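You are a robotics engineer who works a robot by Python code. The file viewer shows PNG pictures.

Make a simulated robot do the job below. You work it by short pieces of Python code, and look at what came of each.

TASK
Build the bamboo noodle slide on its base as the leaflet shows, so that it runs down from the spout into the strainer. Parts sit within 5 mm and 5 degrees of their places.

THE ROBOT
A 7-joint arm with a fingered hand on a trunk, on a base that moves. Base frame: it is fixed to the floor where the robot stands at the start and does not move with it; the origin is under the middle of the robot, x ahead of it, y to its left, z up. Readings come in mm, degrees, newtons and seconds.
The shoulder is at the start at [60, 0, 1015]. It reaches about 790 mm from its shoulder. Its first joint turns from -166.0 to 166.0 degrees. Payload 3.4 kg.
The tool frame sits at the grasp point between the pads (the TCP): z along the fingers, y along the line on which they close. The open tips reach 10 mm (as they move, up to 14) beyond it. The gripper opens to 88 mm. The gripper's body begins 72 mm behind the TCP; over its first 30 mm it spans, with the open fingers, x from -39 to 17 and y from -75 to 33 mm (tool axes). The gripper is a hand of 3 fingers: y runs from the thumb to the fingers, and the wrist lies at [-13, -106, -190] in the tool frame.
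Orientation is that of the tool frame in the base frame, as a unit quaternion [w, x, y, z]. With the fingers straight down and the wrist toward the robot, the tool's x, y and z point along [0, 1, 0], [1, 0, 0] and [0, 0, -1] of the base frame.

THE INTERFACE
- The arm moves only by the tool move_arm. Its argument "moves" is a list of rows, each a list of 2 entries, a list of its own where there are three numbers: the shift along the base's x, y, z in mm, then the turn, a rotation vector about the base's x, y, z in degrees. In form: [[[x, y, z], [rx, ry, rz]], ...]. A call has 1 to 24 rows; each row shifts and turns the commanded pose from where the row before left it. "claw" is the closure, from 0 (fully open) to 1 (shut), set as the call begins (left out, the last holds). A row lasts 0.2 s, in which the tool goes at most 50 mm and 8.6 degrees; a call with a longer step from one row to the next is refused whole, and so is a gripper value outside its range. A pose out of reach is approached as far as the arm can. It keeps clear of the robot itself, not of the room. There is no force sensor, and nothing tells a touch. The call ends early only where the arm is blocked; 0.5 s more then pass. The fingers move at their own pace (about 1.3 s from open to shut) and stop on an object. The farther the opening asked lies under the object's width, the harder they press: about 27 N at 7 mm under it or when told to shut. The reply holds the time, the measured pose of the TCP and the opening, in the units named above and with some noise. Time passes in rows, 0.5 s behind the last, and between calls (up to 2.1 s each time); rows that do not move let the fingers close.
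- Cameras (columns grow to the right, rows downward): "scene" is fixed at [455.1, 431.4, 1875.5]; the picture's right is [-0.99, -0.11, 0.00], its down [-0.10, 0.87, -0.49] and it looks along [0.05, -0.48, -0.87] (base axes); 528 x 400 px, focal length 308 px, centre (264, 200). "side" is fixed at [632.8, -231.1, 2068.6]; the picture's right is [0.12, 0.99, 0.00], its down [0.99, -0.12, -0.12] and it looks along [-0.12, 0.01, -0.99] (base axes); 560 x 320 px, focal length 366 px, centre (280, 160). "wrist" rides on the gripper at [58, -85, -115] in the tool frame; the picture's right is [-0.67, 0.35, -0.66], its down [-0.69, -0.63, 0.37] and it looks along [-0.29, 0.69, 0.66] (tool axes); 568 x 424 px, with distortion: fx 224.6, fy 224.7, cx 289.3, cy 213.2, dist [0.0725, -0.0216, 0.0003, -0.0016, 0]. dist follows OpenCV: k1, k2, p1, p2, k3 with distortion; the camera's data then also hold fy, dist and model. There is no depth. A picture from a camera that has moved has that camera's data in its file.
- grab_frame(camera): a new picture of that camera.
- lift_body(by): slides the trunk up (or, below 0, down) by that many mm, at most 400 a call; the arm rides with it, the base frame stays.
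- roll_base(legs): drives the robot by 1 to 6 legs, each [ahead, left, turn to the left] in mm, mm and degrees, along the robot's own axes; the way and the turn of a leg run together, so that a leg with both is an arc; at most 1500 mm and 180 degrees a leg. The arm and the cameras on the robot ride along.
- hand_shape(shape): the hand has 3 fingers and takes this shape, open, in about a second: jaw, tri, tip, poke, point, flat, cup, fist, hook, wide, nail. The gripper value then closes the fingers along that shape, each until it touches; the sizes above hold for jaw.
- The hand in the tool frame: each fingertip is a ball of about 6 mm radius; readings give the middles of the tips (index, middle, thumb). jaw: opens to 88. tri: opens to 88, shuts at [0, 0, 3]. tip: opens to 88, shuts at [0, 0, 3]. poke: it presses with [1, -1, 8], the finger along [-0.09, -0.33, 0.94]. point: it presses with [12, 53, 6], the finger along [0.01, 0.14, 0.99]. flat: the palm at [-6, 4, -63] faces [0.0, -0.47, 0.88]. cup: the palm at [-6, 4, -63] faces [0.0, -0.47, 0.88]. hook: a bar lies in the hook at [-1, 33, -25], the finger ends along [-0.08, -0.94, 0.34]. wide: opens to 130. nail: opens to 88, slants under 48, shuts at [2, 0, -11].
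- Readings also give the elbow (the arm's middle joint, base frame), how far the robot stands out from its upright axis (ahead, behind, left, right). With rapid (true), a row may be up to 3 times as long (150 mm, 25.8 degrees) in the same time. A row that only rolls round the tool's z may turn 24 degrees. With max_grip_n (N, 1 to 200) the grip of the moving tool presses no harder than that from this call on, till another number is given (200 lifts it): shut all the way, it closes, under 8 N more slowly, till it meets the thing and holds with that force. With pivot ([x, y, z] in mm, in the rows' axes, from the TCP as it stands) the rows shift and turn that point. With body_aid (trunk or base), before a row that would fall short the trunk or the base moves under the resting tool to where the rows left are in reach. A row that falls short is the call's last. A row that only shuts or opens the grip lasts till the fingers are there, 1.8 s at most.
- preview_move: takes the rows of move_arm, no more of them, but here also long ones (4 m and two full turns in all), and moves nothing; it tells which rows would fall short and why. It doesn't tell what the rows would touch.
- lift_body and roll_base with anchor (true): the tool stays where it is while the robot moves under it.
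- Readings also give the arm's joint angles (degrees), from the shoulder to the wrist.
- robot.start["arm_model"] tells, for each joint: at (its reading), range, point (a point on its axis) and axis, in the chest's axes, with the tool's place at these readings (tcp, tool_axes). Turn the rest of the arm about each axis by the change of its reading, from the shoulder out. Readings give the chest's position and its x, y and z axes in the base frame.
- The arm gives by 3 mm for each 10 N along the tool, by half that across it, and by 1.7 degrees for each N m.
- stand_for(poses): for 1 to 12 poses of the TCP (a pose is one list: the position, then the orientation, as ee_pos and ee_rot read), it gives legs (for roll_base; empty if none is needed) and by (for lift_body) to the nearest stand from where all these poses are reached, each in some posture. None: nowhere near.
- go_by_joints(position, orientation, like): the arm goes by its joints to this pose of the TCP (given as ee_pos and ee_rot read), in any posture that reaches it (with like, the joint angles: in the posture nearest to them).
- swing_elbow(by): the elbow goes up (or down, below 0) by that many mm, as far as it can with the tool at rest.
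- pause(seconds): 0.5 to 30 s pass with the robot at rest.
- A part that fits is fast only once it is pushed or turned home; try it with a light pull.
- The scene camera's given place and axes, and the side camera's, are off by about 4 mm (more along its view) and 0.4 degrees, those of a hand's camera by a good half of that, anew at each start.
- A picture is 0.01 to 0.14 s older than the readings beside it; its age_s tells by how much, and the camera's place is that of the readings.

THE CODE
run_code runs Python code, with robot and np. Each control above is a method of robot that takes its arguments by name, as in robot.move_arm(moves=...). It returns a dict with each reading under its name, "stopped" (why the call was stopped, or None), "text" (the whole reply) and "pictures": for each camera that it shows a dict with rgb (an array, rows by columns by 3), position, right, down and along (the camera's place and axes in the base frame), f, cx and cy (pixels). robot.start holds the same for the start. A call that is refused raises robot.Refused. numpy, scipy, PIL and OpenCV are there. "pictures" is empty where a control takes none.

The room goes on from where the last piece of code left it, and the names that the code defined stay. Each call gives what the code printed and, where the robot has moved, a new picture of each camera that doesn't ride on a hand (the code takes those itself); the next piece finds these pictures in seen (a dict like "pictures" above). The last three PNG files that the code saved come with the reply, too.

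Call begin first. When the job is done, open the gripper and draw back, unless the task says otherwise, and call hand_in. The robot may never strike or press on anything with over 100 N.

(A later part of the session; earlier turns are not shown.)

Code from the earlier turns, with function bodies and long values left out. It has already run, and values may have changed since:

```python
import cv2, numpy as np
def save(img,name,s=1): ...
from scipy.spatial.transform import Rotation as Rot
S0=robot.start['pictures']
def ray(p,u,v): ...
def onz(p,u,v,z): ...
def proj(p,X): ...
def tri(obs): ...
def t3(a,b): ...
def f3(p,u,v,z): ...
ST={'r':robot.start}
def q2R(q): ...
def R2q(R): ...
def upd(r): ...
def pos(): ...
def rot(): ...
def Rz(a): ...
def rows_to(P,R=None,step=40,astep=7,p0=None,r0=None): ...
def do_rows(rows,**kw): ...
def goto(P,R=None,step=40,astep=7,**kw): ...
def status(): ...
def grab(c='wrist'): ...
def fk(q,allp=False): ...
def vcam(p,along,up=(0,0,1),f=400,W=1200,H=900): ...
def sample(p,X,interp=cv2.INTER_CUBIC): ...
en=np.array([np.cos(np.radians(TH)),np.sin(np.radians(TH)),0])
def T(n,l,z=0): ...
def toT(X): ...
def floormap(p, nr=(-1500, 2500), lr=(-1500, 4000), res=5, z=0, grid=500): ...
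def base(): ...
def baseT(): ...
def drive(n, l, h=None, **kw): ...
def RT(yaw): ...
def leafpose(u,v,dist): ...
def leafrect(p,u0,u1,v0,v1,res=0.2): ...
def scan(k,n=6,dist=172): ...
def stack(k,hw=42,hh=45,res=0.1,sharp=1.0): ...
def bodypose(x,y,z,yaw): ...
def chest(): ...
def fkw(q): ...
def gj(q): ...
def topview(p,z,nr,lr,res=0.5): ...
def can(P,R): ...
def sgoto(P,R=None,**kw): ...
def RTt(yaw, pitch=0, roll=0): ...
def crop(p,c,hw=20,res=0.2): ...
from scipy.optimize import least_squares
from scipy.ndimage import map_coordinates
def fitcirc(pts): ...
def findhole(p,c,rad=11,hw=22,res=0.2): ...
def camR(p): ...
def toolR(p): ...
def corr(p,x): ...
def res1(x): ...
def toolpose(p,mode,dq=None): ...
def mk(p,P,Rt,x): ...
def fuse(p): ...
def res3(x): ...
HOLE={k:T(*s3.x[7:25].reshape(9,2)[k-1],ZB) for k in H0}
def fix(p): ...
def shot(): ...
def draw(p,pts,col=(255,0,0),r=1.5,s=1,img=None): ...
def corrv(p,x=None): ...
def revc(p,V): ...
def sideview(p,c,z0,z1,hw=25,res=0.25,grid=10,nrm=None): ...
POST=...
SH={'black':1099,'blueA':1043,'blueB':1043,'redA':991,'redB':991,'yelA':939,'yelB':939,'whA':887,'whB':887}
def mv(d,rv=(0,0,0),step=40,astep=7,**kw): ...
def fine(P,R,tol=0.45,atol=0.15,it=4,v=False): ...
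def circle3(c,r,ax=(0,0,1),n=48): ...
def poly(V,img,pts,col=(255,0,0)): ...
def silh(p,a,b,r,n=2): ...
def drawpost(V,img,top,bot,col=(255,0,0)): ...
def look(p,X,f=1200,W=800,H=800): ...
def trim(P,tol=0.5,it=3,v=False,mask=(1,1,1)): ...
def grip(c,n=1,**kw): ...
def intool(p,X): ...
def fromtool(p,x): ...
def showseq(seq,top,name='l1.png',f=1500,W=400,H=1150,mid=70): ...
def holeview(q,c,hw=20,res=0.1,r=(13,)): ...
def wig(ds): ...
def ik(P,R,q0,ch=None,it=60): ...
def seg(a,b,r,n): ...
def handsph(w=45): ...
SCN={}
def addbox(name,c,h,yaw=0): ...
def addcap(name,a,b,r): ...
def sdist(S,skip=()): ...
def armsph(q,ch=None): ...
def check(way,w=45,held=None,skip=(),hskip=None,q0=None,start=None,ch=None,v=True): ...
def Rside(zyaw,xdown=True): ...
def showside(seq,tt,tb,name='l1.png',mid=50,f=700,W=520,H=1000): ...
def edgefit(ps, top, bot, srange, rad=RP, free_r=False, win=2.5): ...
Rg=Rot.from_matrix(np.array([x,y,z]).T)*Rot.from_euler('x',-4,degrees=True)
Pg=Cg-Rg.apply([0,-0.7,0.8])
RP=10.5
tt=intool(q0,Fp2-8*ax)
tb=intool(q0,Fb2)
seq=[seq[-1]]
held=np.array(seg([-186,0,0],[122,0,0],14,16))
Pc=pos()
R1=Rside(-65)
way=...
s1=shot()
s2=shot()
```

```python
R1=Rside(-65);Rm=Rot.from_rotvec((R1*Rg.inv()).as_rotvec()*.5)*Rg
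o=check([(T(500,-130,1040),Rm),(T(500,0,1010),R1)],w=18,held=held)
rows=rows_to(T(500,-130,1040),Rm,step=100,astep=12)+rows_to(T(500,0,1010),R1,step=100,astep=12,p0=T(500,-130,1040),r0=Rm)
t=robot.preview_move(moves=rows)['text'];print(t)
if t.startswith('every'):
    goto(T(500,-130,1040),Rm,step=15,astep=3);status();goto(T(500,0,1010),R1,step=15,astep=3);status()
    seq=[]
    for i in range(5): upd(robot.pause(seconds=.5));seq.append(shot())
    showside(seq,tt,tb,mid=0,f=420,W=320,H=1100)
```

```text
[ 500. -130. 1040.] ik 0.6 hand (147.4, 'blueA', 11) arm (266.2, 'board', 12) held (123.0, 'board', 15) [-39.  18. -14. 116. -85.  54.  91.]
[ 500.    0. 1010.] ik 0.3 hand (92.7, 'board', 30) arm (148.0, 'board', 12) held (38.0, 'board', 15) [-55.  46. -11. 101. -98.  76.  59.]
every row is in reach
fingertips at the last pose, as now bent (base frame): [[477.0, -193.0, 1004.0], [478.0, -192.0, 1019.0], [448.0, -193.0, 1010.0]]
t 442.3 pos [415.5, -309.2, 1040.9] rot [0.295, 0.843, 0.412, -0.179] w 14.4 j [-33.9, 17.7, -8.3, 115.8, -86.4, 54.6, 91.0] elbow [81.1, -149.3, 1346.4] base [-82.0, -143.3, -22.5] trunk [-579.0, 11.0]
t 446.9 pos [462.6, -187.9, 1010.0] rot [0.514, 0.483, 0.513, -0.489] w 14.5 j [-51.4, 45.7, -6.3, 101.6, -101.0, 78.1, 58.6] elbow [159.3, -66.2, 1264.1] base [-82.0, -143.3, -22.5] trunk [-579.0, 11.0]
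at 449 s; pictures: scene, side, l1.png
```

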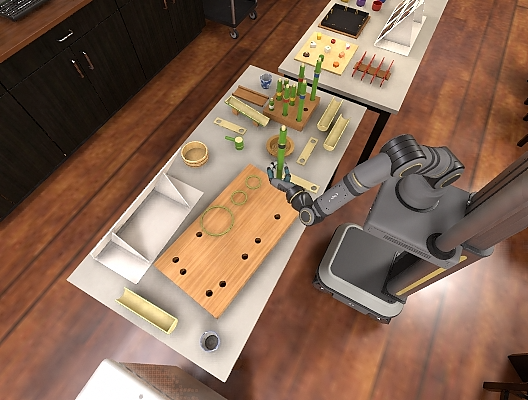

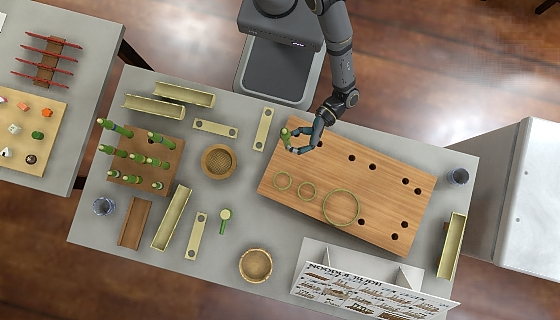

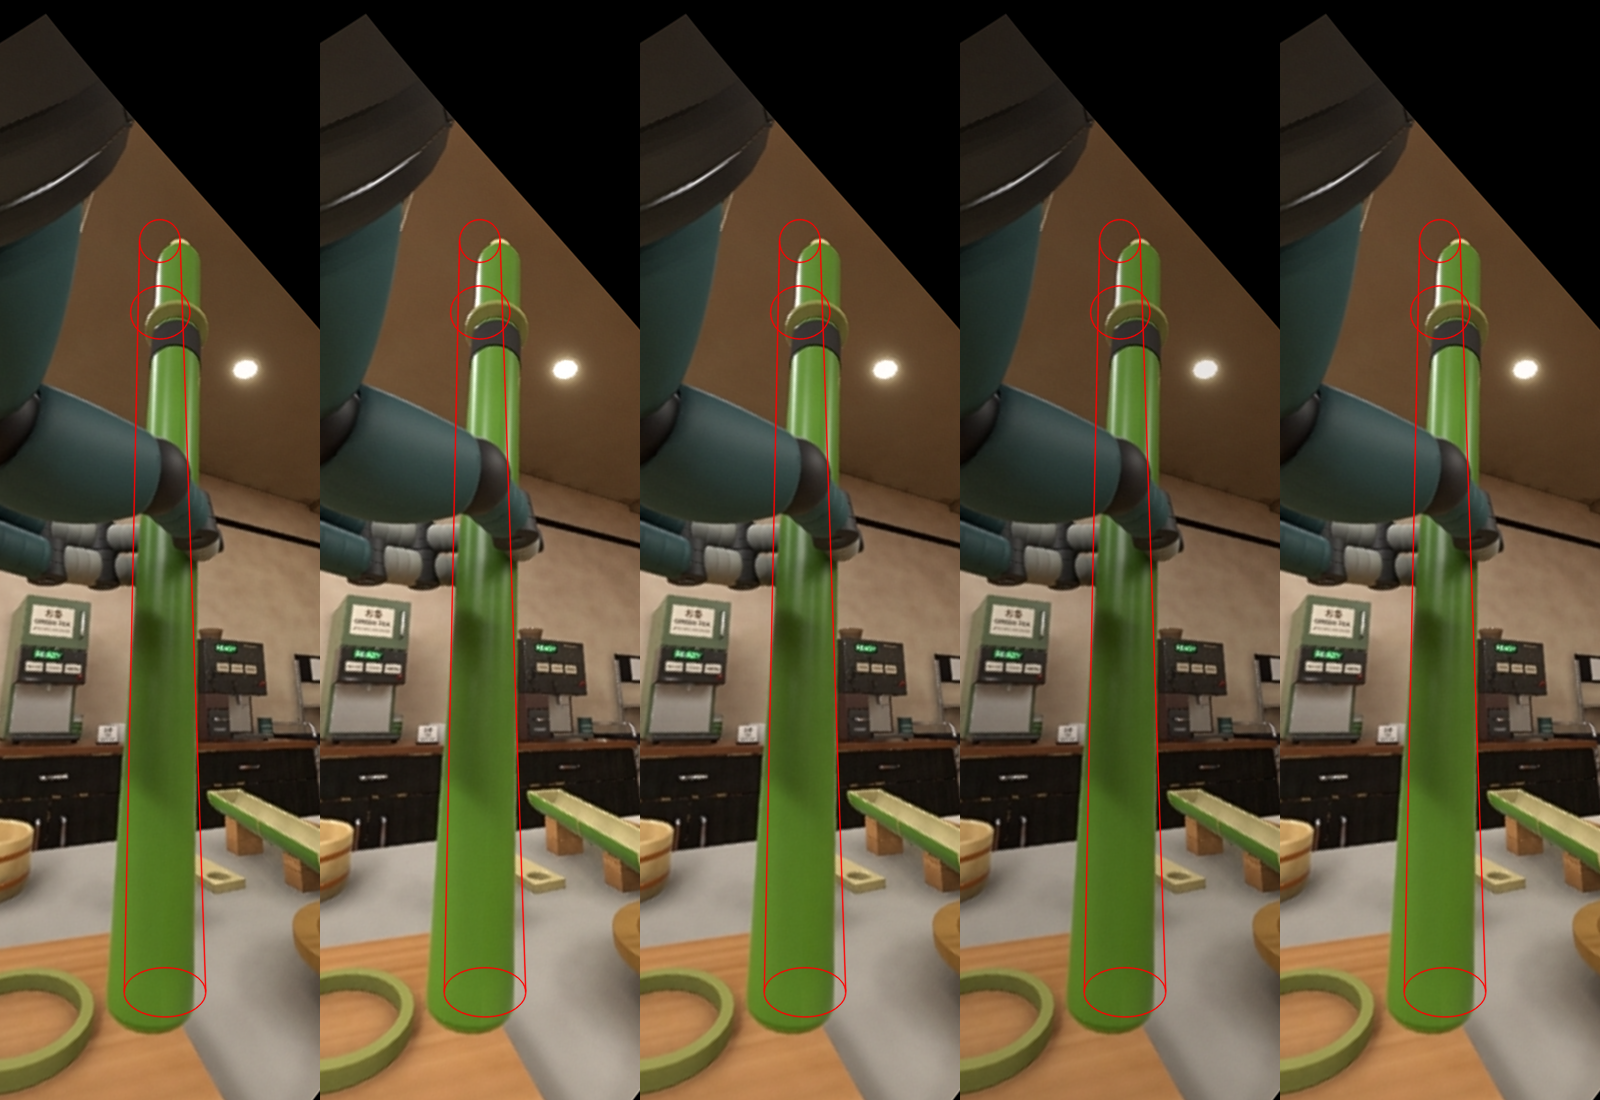

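```python
def avgshot(c,n=4):
    ps=[grab(c) for i in range(n)];p=dict(ps[0]);p['rgb']=np.mean([q['rgb'] for q in ps],0).round().astype(np.uint8);return p
def blob(p,X,kind,r=4,it=3):
    im=p['rgb'].astype(float);uv=proj(p,X)
    for i in range(it):
        u,v=np.round(uv).astype(int);w=im[v-r:v+r+1,u-r:u+r+1];yy,xx=np.mgrid[v-r:v+r+1,u-r:u+r+1];m=(xx-uv[0])**2+(yy-uv[1])**2<=r*r
        if kind=='dark': g=np.clip((np.percentile(w[...,0],85)*.8-w[...,0])/40,0,1)
        else: g=np.clip((w[...,0]-150)/30,0,1)*np.clip((w[...,1]-150)/30,0,1)*np.clip((w[...,0]-w[...,2]-15)/15,0,1)
        g=g*m
        if g.sum()<1: return None
        uv=np.array([(g*xx).sum(),(g*yy).sum()])/g.sum()
    return uv
def repose(p,x):
    M=Rot.from_rotvec(x[3:],degrees=True);return {**p,'position':p['position']+x[:3],'right':M.apply(p['right']),'down':M.apply(p['down']),'along':M.apply(p['along'])}
FX={}
for cname in ('scene','side'):
    p=S0[cname];x=np.zeros(6)
    for it in range(3):
        pc=repose(p,x);O=[(HOLE[k],blob(pc,HOLE[k],'dark',6)) for k in HOLE]
        if it>0: O+=[(T(*POST[k],SH[k]+9),blob(pc,T(*POST[k],SH[k]+9),'pin',3)) for k in POST]
        O=[o for o in O if o[1] is not None]
        s_=least_squares(lambda x:np.r_[(proj(repose(p,x),[o[0] for o in O])-np.array([o[1] for o in O])).ravel()/.25,x[:3]/6,x[3:]/.5],x,loss='soft_l1');x=s_.x
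    FX[cname]=x
    with np.printoptions(precision=2): print(cname,x,len(O),(s_.fun[:-6]*.25).reshape(-1,2).T)
def fshot(c,n=3): return repose(avgshot(c,n),FX[c])
q=shot();fs=[fshot('scene'),fshot('side')]
top_,bot_=fromtool(q,tt),fromtool(q,tb)
t_,b_,r_,n_,e_=edgefit([q],top_,bot_,np.r_[np.arange(6,100,2),np.arange(170,215,2)],win=6);print(toT(t_),toT(b_),n_,e_)
t_,b_,r_,n_,e_=edgefit([q],t_,b_,np.r_[np.arange(6,100,2),np.arange(170,215,2)],win=2);print(toT(t_),toT(b_),n_,e_)
a_=(t_-b_)/np.linalg.norm(t_-b_)
pin=b_+a_*302;uv=[blob(f,pin,'pin',4) for f in fs];print(uv,[proj(f,pin) for f in fs])
if all(u is not None for u in uv): X,e=tri([(f,*u) for f,u in zip(fs,uv)]);print(toT(X),e,toT(pin))
ims=[]
for f in fs+[q]:
    V=vcam(f,(t_+b_)/2-f['position'],up=(0,0,1) if f is q else en,f=420 if f is q else 4000,W=520,H=1000);im=V['rgb'].copy();drawpost(V,im,t_,b_);ims.append(im)
save(np.hstack(ims),'l1.png')
```

```text
scene [ 1.74  4.48  3.36  0.09  0.57 -0.07] 18 [[-0.02  0.19 -0.02 -0.02 -0.04 -0.04 -0.05  0.15 -0.07  0.06 -0.39  0.98 -0.78  0.03  0.05 -0.1  -0.08  1.08]
 [-0.12  0.08 -0.08 -0.06 -0.02  0.01  0.02  0.03  0.28 -0.89  0.25  0.08 -0.23  0.67 -0.02 -0.49  0.77 -0.16]]
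side [ 0.29 -0.62  0.08  0.04 -0.28  0.06] 18 [[ 0.09  0.05  0.13 -0.02 -0.03 -0.15 -0.07 -0.01  0.14 -0.67 -0.22  0.23 -0.03  0.06 -0.19  0.32  0.21 -0.07]
 [ 0.02  0.03  0.16  0.06  0.09 -0.07 -0.07 -0.09  0.   -0.02 -0.13  0.05 -0.06  0.   -0.05 -0.1   0.17  0.07]]
[ 510.   -17.  1182.5] [496.5   2.9 887.6] 112 0.23559854945344486
[ 496.6   -9.2 1183.6] [499.6   1.2 887.3] 122 0.21391543257452367
[array([283.2, 127.5]), array([284.2, 130.3])] [array([284.8, 127.3]), array([285.8, 127.9])]
[ 502.3  -11.8 1183. ] [0.2 0.2] [ 496.5   -9.4 1189.1]
at 449 s; pictures: l1.png
```

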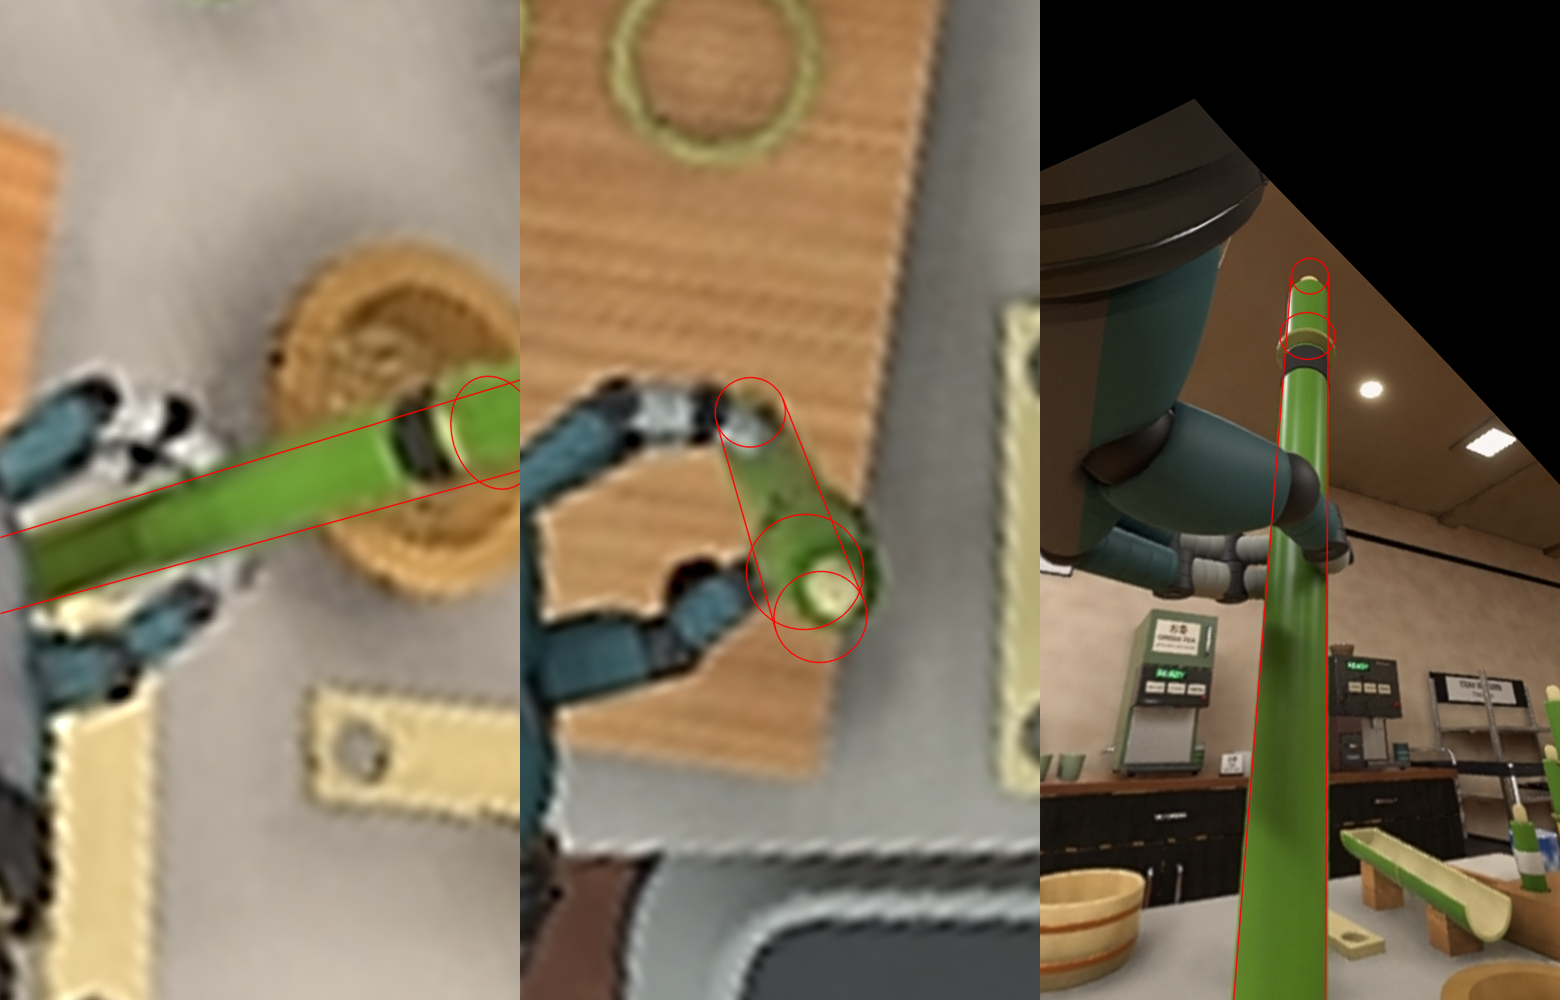

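```python
def green(p):
    im=p['rgb'].astype(float);return (im[...,1]-np.maximum(im[...,0],im[...,2]))/(im.sum(2)+60)*3
def gdiff(p):
    im=p['rgb'].astype(float);return im[...,1]-im[...,0]
def edgeobs(p,top,bot,srange,win,rad=RP):
    ax=(top-bot)/np.linalg.norm(top-bot);g=green(p);gd=gdiff(p);H,W=g.shape;out=[]
    for s_ in srange:
        c=bot+ax*s_;lines,sd_=silh(p,c,c+ax,rad)
        for ln,sg in zip(lines,(1,-1)):
            ts=np.linspace(-win,win,41);uv=proj(p,ln[0]+ts[:,None]*sd_*sg)
            if uv.min()<2 or uv[:,0].max()>W-3 or uv[:,1].max()>H-3: continue
            pr=map_coordinates(g,[uv[:,1],uv[:,0]],order=1)
            if pr[:5].mean()<0.17 or pr[-5:].mean()>0.05: continue
            pr=map_coordinates(gd,[uv[:,1],uv[:,0]],order=1);a_,b_=pr[:5].mean(),pr[-5:].mean()
            if a_-b_<15: continue
            th=(a_+b_)/2;kk=np.where(pr>th)[0][-1]
            if kk>=40: continue
            f=(pr[kk]-th)/(pr[kk]-pr[kk+1]);out.append(ray(p,*(uv[kk]+f*(uv[kk+1]-uv[kk]))))
    return out
def endobs(p,top,bot,win=7,rad=RP):
    # the near, lowest rim of the foot
    ax=(top-bot)/np.linalg.norm(top-bot);w=p['position']-bot;w-=ax*(w@ax);w/=np.linalg.norm(w);sd_=np.cross(ax,w);gd=gdiff(p);g=green(p);out=[]
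    for an in np.radians(np.arange(-50,51,10)):
        c=bot+rad*(np.cos(an)*w+np.sin(an)*sd_);v=c-p['position'];v/=np.linalg.norm(v);dn=-ax+v*(ax@v);dn/=np.linalg.norm(dn)
        ts=np.linspace(-win,win,61);uv=proj(p,c+ts[:,None]*dn)
        if uv.min()<2 or uv[:,0].max()>565 or uv[:,1].max()>421: continue
        pr=map_coordinates(gd,[uv[:,1],uv[:,0]],order=1);a_,b_=pr[:5].mean(),pr[-5:].mean()
        if a_<8 or a_-b_<15: continue
        th=(a_+b_)/2;kk=np.where(pr<th)[0][0]-1
        f=(pr[kk]-th)/(pr[kk]-pr[kk+1]);out.append(uv[kk]+f*(uv[kk+1]-uv[kk]))
    return out
def fitpost(q,top,bot,Lp,sw,fs=(),ss=(),usepin=True,grip_prior=None,wins=(7,4.5,4.5),v=True,tilt_prior=None):
    # Lp: foot to shoulder
    ax=(top-bot)/np.linalg.norm(top-bot)
    for win in wins:
        top=bot+ax*Lp;E=edgeobs(q,top,bot,sw,win);n1=len(E);W=[1/.25/max(1,np.sqrt(len(E)/12))]*len(E)
        for f in fs[:1]:
            E2=edgeobs(f,top,bot,ss,8);E+=E2;W+=[1/1.0/max(1,np.sqrt(len(E2)/6))]*len(E2)
        O=np.array([e[0] for e in E]);D=np.array([e[1] for e in E]);W=np.array(W)
        EN=endobs(q,top,bot,win=win+1);PB=[(f,blob(f,bot+ax*(Lp+9),'pin',4)) for f in fs] if usepin else [];PB=[x for x in PB if x[1] is not None]
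        e1=np.cross(ax,[1,0,.01]);e1/=np.linalg.norm(e1);e2=np.cross(ax,e1)
        def mkx(x): a=ax+x[3]*e1/100+x[4]*e2/100;return bot+x[:3],a/np.linalg.norm(a)
        def rs(x):
            b,a=mkx(x);n=np.cross(D,a);n/=np.linalg.norm(n,axis=1)[:,None];r=[(np.abs(((O-b)*n).sum(1))-RP-x[5]*(np.arange(len(W))>=n1))*W,x[:5]*.03,[x[5]]]
            for uv in EN:
                o,d=ray(q,*uv);X=o+d*((b+a*.7-o)@a)/(d@a);r.append([(np.linalg.norm(X-b-a*.7)-RP)*abs(d@a)/.6])
            for f,uv in PB: r.append((proj(f,b+a*(Lp+9))-uv)/.35)
            if grip_prior is not None: r.append(grip_prior(q,b,a))
            return np.concatenate(r)
        s_=least_squares(rs,np.zeros(6),loss='soft_l1');bot,ax=mkx(s_.x)
    if v:
        with np.printoptions(precision=2): print('foot',toT(bot),'lean',np.degrees(toT(ax)[:2]),'n',n1,len(E)-n1,len(EN),len(PB),'rms',round(float(np.sqrt(np.mean(s_.fun**2))),2),'in tool',intool(q,bot))
    return bot,ax
LB=293.5
sw=np.r_[np.arange(6,105,2),np.arange(175,215,2)];ss=np.arange(10,215,4)
b_,a_=fitpost(q,T(502.3,-11.8,1183),T(499.6,1.2,882),LB,sw,fs,ss)
print(intool(q,b_+a_*129))
b0_,a0_=fitpost(q,T(502.3,-11.8,1183),T(499.6,1.2,882),LB,sw)
def plumb(q,b,a,target):
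    # hand pose that stands the held post upright with its foot at target
    c=np.cross(a,[0,0,1]);Rn=Rot.from_rotvec(c/np.linalg.norm(c)*np.arcsin(np.linalg.norm(c)))*q['Rt']
    return np.array(target)-Rn.apply(intool(q,b)),Rn
Pn,Rn=plumb(q,b_,a_,HOLE[1]+[0,0,12]);check([(Pn+[0,0,30],Rn),(Pn-[0,0,45],Rn)],w=18)
tbT=intool(q,b_);taT=q['Rt'].inv().apply(a_)
sgoto(Pn+[0,0,25],Rn,step=12,astep=2);goto(Pn,Rn,step=8);upd(robot.pause(seconds=.5));status()
q=shot();fs=[fshot('scene'),fshot('side')]
b_,a_=fitpost(q,fromtool(q,tbT+taT*LB),fromtool(q,tbT),LB,sw,fs,ss);print(toT(b_-HOLE[1]))
def showfoot(q,b,a,h,name='l1.png',Lp=LB):
    V=vcam(q,b-q['position'],f=2200,W=900,H=900);im=V['rgb'].copy();drawpost(V,im,b+a*Lp,b);poly(V,im,circle3(h,11.2),(0,255,255));save(im,name)
showfoot(q,b_,a_,HOLE[1])
```

```text
foot [495.69   3.33 887.1 ] lean [ 1.28 -2.96] n 137 79 11 2 rms 0.47 in tool [122.47  -1.55  -6.36]
[-6.3 -2.4  1.8]
foot [494.95   3.72 887.71] lean [ 0.69 -2.69] n 138 0 11 0 rms 0.19 in tool [121.86  -2.06  -7.03]
[ 436.9   19.  1000.6] ik 0.5 hand (91.4, 'board', 30) arm (149.6, 'board', 12) held  [-58.  46.  -3. 108. -97.  87.  61.]
[436.9  19.  925.6] ik 0.4 hand (43.0, 'table', 30) arm (98.0, 'table', 12) held  [-58.  60.  -3. 100. -96.  88.  68.]
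t 453.2 pos [411.6, -145.5, 969.9] rot [0.526, 0.472, 0.498, -0.503] w 14.8 j [-57.7, 51.4, -3.2, 104.6, -96.1, 87.4, 64.3] elbow [158.4, -40.1, 1240.7] base [-82.0, -143.3, -22.5] trunk [-579.0, 11.0]
foot [432.41  13.58 848.52] lean [1.45 1.24] n 135 78 11 2 rms 0.46 in tool [121.8   -5.63  -4.81]
[-2.9 -3.2 12.5]
at 453 s; pictures: scene, side, l1.png
```

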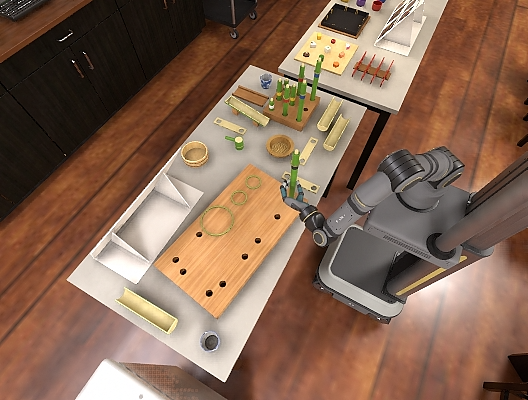

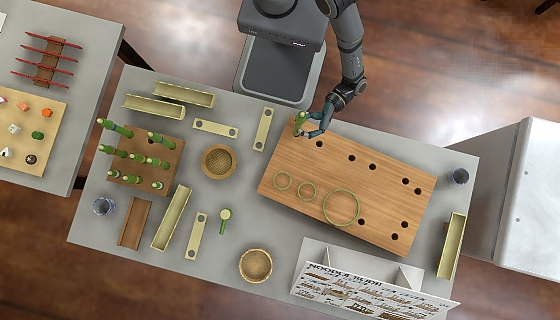

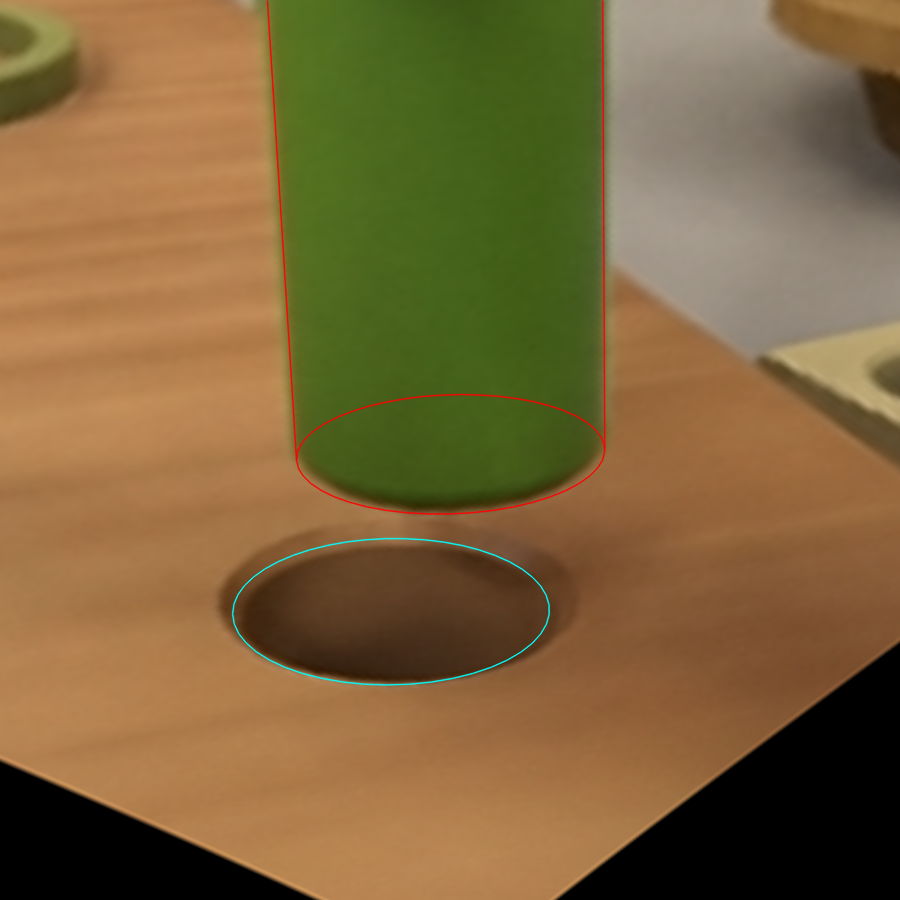

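```python
def remeasure(v=True):
    global q,b_,a_,tbT,taT,fs
    tbT=intool(q,b_);taT=q['Rt'].inv().apply(a_)
    upd(robot.pause(seconds=.5));q=shot();fs=[fshot('scene',2),fshot('side',2)]
    b_,a_=fitpost(q,fromtool(q,tbT+taT*LB),fromtool(q,tbT),LB,sw,fs,ss,v=v)
tgt=HOLE[1]+T(0.3,-0.6,0)
for i in range(4):
    d=tgt+[0,0,3]-b_
    if np.linalg.norm(d[:2])<0.7 and i: break
    mv(d*[1,1,1 if i<2 else 0],step=3);remeasure();print(' off',toT(b_-tgt))
showfoot(q,b_,a_,HOLE[1])
```

```text
foot [439.89  20.32 837.69] lean [-0.29 -0.69] n 136 75 11 2 rms 0.45 in tool [121.88  -1.03  -7.64]
 off [4.3 4.2 1.7]
foot [431.12  13.89 840.33] lean [2.22 0.24] n 136 73 11 2 rms 0.46 in tool [121.65  -5.7   -8.86]
 off [-4.5 -2.3  4.3]
foot [434.97  16.61 840.92] lean [2.33 0.19] n 137 70 11 2 rms 0.47 in tool [121.36  -6.01  -9.19]
 off [-0.7  0.5  4.9]
foot [436.87  16.73 841.02] lean [1.4  0.15] n 138 64 11 2 rms 0.51 in tool [121.29  -4.22  -8.45]
 off [1.2 0.6 5. ]
at 459 s; pictures: scene, side, l1.png
```

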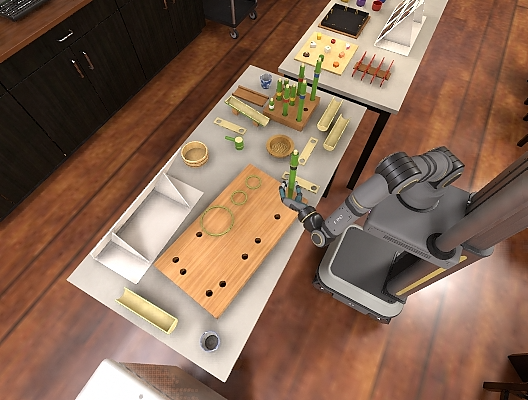

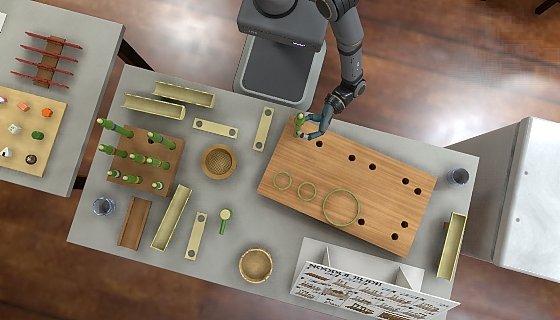

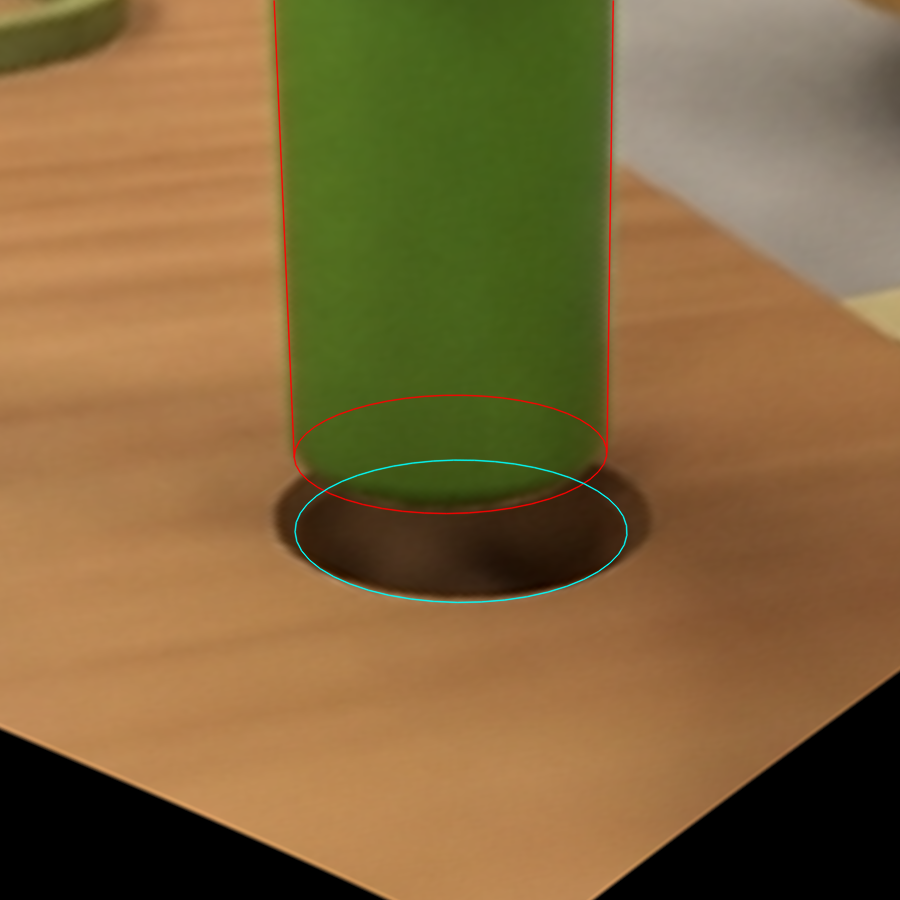

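```python
z0=q['P'][2]
mv(T(-.5,-.4,-11),step=1.5);remeasure();print(toT(b_-tgt),q['P'][2]-z0,q['w'])
showfoot(q,b_,a_,HOLE[1])
```

```text
foot [436.97  15.78 831.  ] lean [0.88 0.26] n 138 63 0 2 rms 0.5 in tool [122.05  -3.43  -8.17]
[ 1.3 -0.4 -5. ] -9.260906624158338 14.2
at 461 s; pictures: scene, side, l1.png
```

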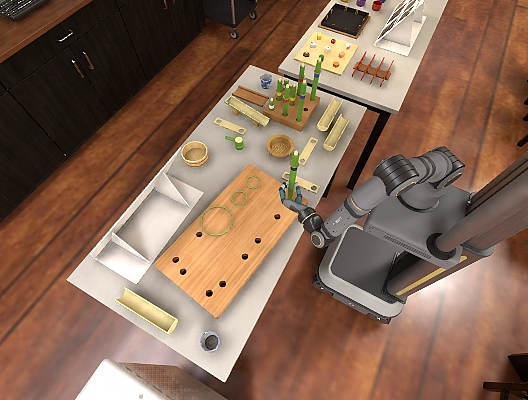

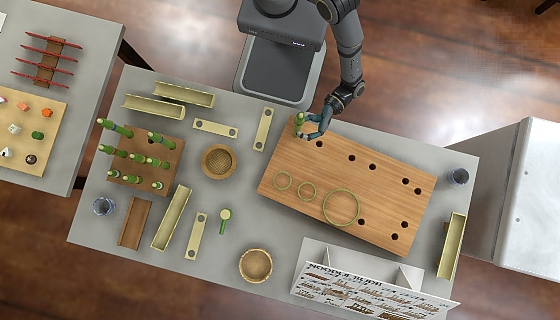

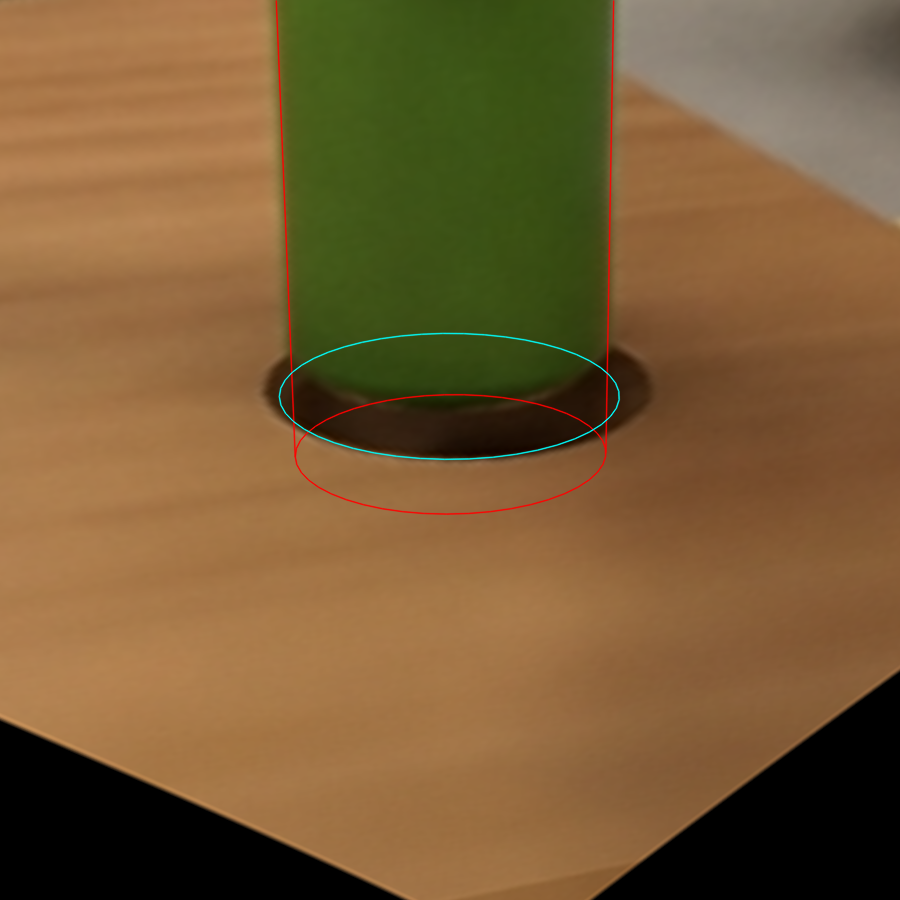

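```python
ims=[]
for dz in (0,1.5):
    im=holeview(q,HOLE[1]+[0,0,dz],hw=22,res=.055,r=(10.5,12.5));ims.append(im)
save(np.hstack(ims),'l1.png');print(toT(q['position']-HOLE[1]))
ims=[]
for f in fs:
    V=vcam(f,HOLE[1]+[0,0,120]-f['position'],up=en,f=4500,W=1400,H=450);im=V['rgb'].copy();drawpost(V,im,HOLE[1]+[0,0,LB],HOLE[1]);ims.append(im)
save(np.vstack(ims),'l2.png')
```

```text
[-119.    63.9   53.7]
at 461 s; pictures: l1.png, l2.png
```

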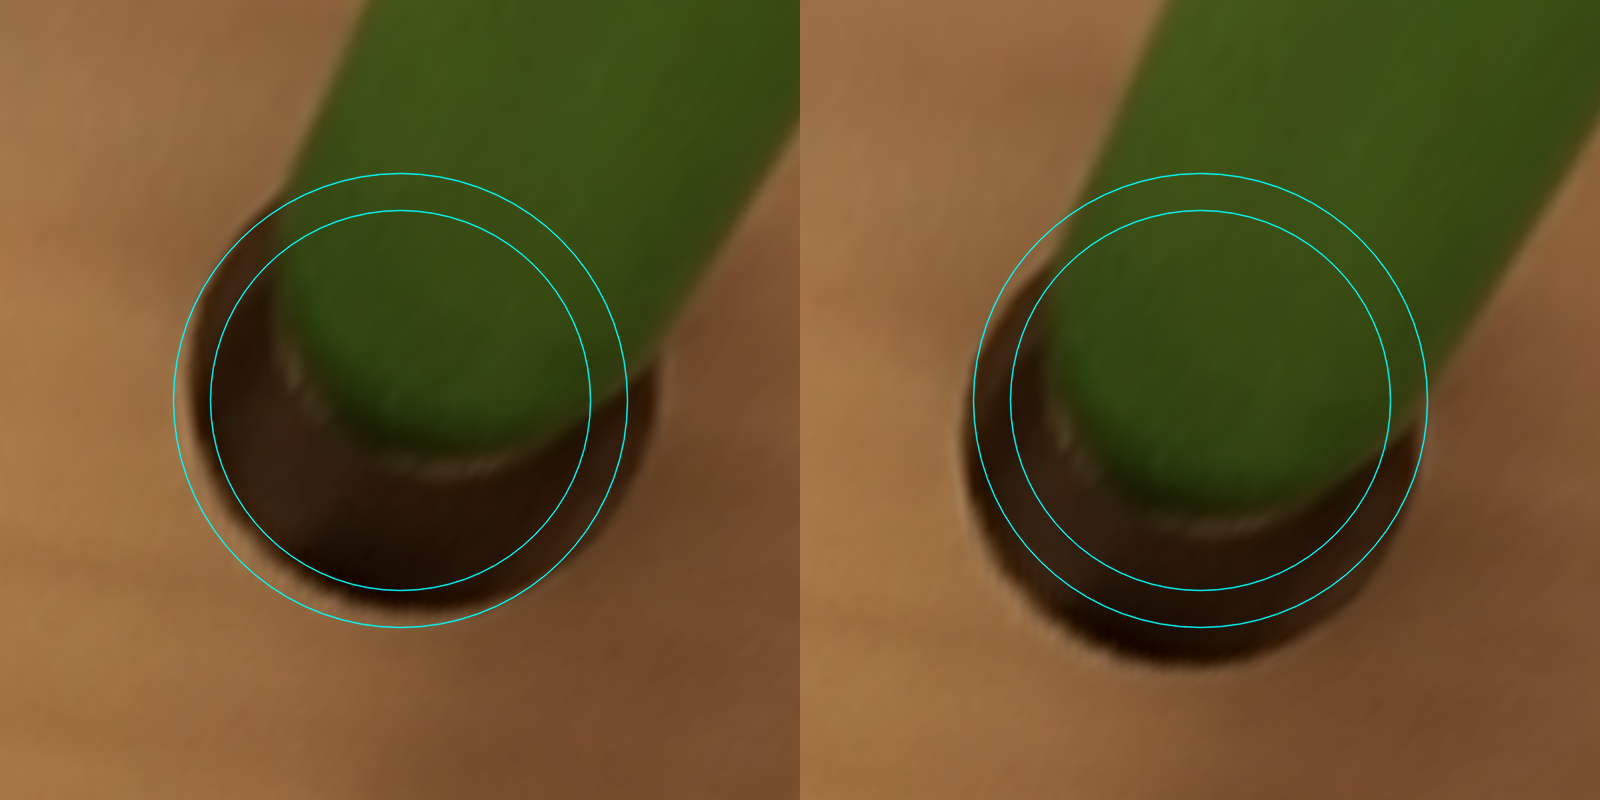

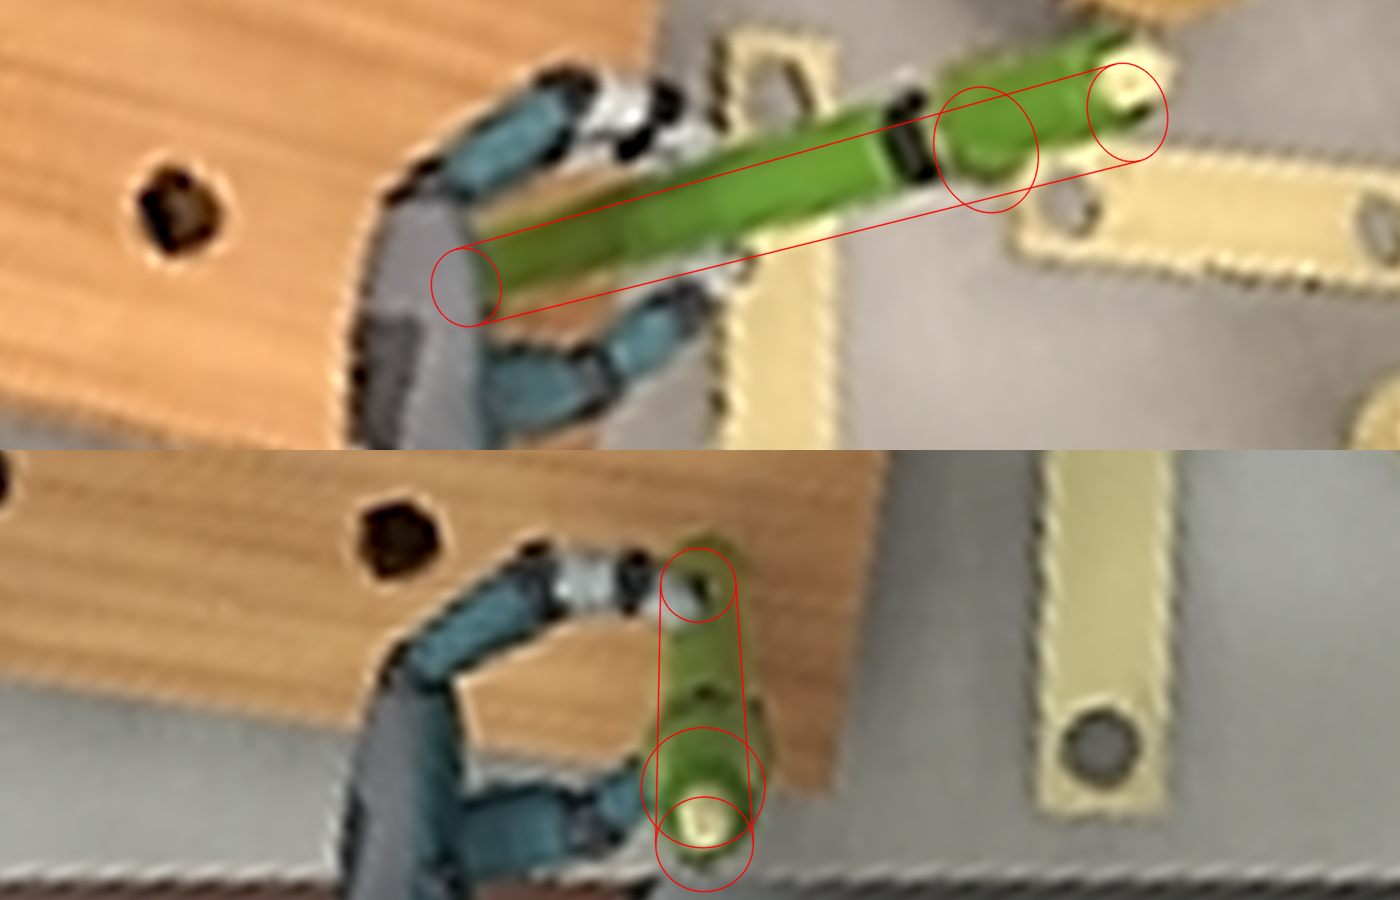

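```python
RP=10.8
b_=b_+[0,0,6]+T(3,-1.5,0)
mv([0,0,7],step=2);b_=b_+[0,0,0]
upd(robot.pause(seconds=.5));q=shot();fs=[fshot('scene',2),fshot('side',2)]
b_,a_=fitpost(q,b_+a_*LB,b_+[0,0,4],LB,sw,fs,ss)
tgt=HOLE[1]+T(0.3,-0.6,0);print(toT(b_-tgt))
for i in range(5):
    d=tgt+[0,0,3.5]-b_
    if np.linalg.norm(d[:2])<0.9 and i: break
    mv(d*[.85,.85,1 if i<1 else 0],step=1);remeasure();print(' off',toT(b_-tgt))
showfoot(q,b_,a_,HOLE[1])
```

```text
foot [450.44  19.6  838.99] lean [-4.6 -1.6] n 121 67 11 2 rms 0.37 in tool [118.32   9.43  -5.26]
[14.8  3.5  3. ]
foot [427.12  12.18 840.81] lean [0.34 0.3 ] n 138 70 11 2 rms 0.48 in tool [117.65  -1.45  -6.29]
 off [-8.5 -4.   4.8]
foot [438.06  18.32 838.9 ] lean [-1.75 -0.17] n 134 68 11 2 rms 0.41 in tool [118.1    2.55  -5.54]
 off [2.4 2.2 2.9]
foot [433.11  14.41 839.75] lean [-0.3   0.58] n 138 67 11 2 rms 0.48 in tool [117.89  -0.61  -5.37]
 off [-2.5 -1.7  3.7]
foot [434.69  16.44 840.33] lean [-0.16  0.5 ] n 138 71 11 2 rms 0.49 in tool [117.52  -1.21  -6.05]
 off [-0.9  0.3  4.3]
foot [431.28  15.82 839.74] lean [2.05 0.31] n 136 76 11 2 rms 0.47 in tool [118.06  -5.19  -7.82]
 off [-4.4 -0.3  3.7]
at 473 s; pictures: scene, side, l1.png
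```

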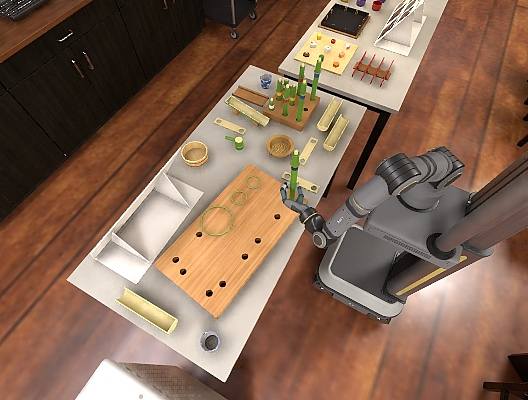

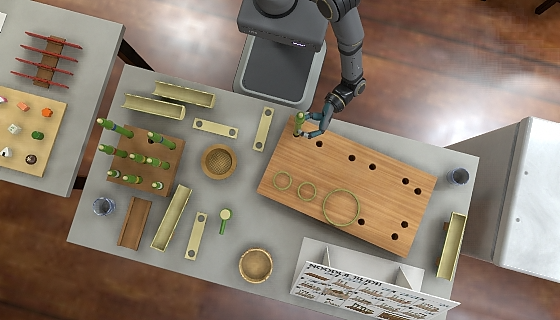

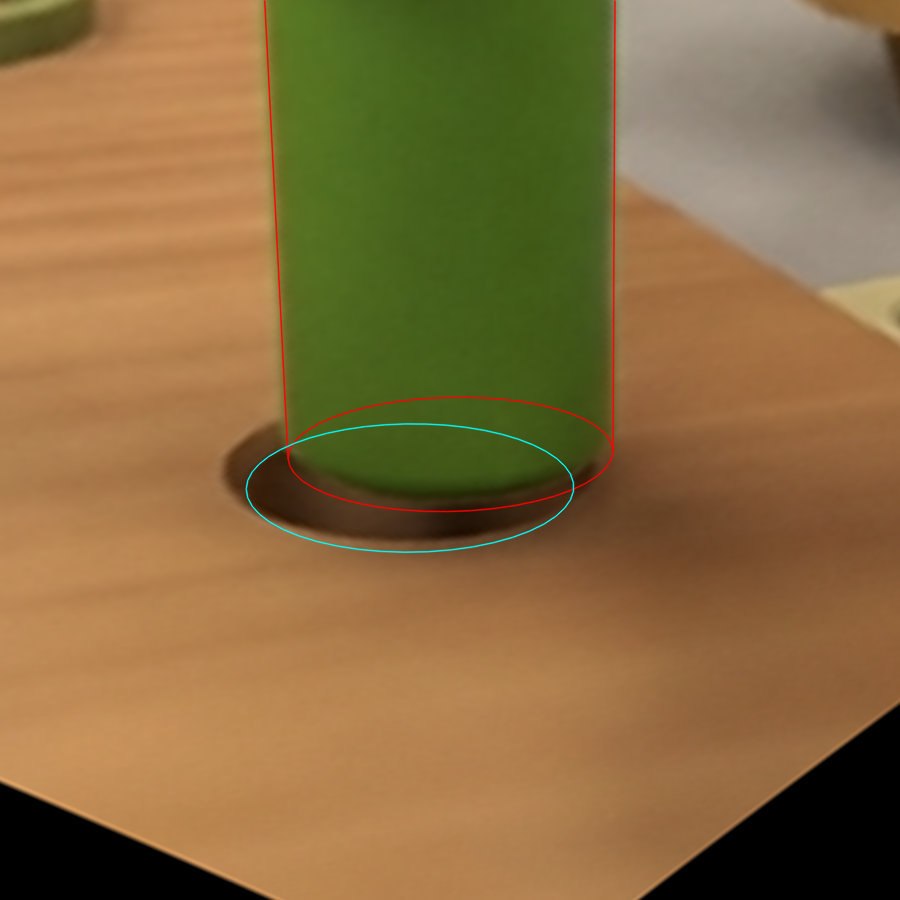

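```python
def quick(v=False):
    global q,b_,a_
    tb_=intool(q,b_);ta_=q['Rt'].inv().apply(a_);q=shot()
    b_,a_=fitpost(q,fromtool(q,tb_+ta_*LB),fromtool(q,tb_),LB,sw,v=v,wins=(8,4.5))
    return toT(b_-tgt)
for i in range(8):
    upd(robot.pause(seconds=.5));print(ST['r']['t'],quick(),intool(q,b_),q['w'],q['tips'][:,1])
```

```text
473.3 [-3.9 -0.6  3.5] [118.3  -4.9  -7.4] 15.4 [ 12.5  12.8 -16.7]
473.8 [-1.3  1.2  3.1] [118.7  -1.8  -7.9] 15.7 [ 12.5  12.8 -16.1]
474.4 [-1.4  1.2  3.1] [118.6  -1.8  -8. ] 15.7 [ 12.5  12.8 -16.1]
474.9 [-1.3  1.2  3.1] [118.6  -1.8  -7.9] 15.7 [ 12.5  12.8 -16.1]
475.4 [-1.3  1.2  3.1] [118.6  -1.8  -7.9] 15.7 [ 12.5  12.8 -16.1]
475.9 [-1.4  1.2  3.1] [118.6  -1.9  -8. ] 15.7 [ 12.5  12.8 -16.1]
476.4 [-1.3  1.2  3.1] [118.7  -1.8  -7.9] 15.7 [ 12.5  12.8 -16.1]
476.9 [-1.3  1.2  3.1] [118.7  -1.8  -7.9] 15.7 [ 12.5  12.8 -16.1]
at 477 s; pictures: scene, side
```

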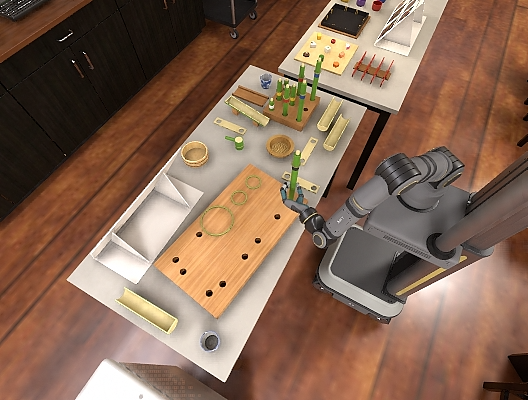

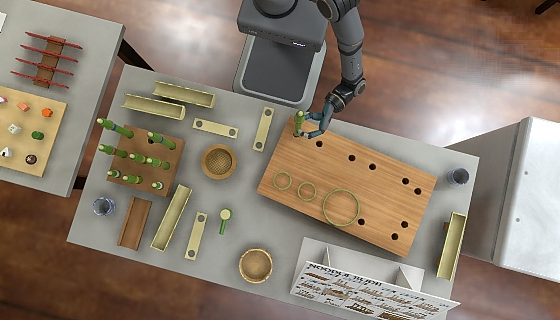

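```python
z0=q['P'][2]
mv(T(.6,-.6,-6.5),step=.5);upd(robot.pause(seconds=1.5));print(quick(),q['P'][2]-z0,q['w'])
showfoot(q,b_,a_,HOLE[1])
```

```text
[ 1.   0.4 -1.6] -7.032518641947945 14.3
at 481 s; pictures: scene, side, l1.png
```

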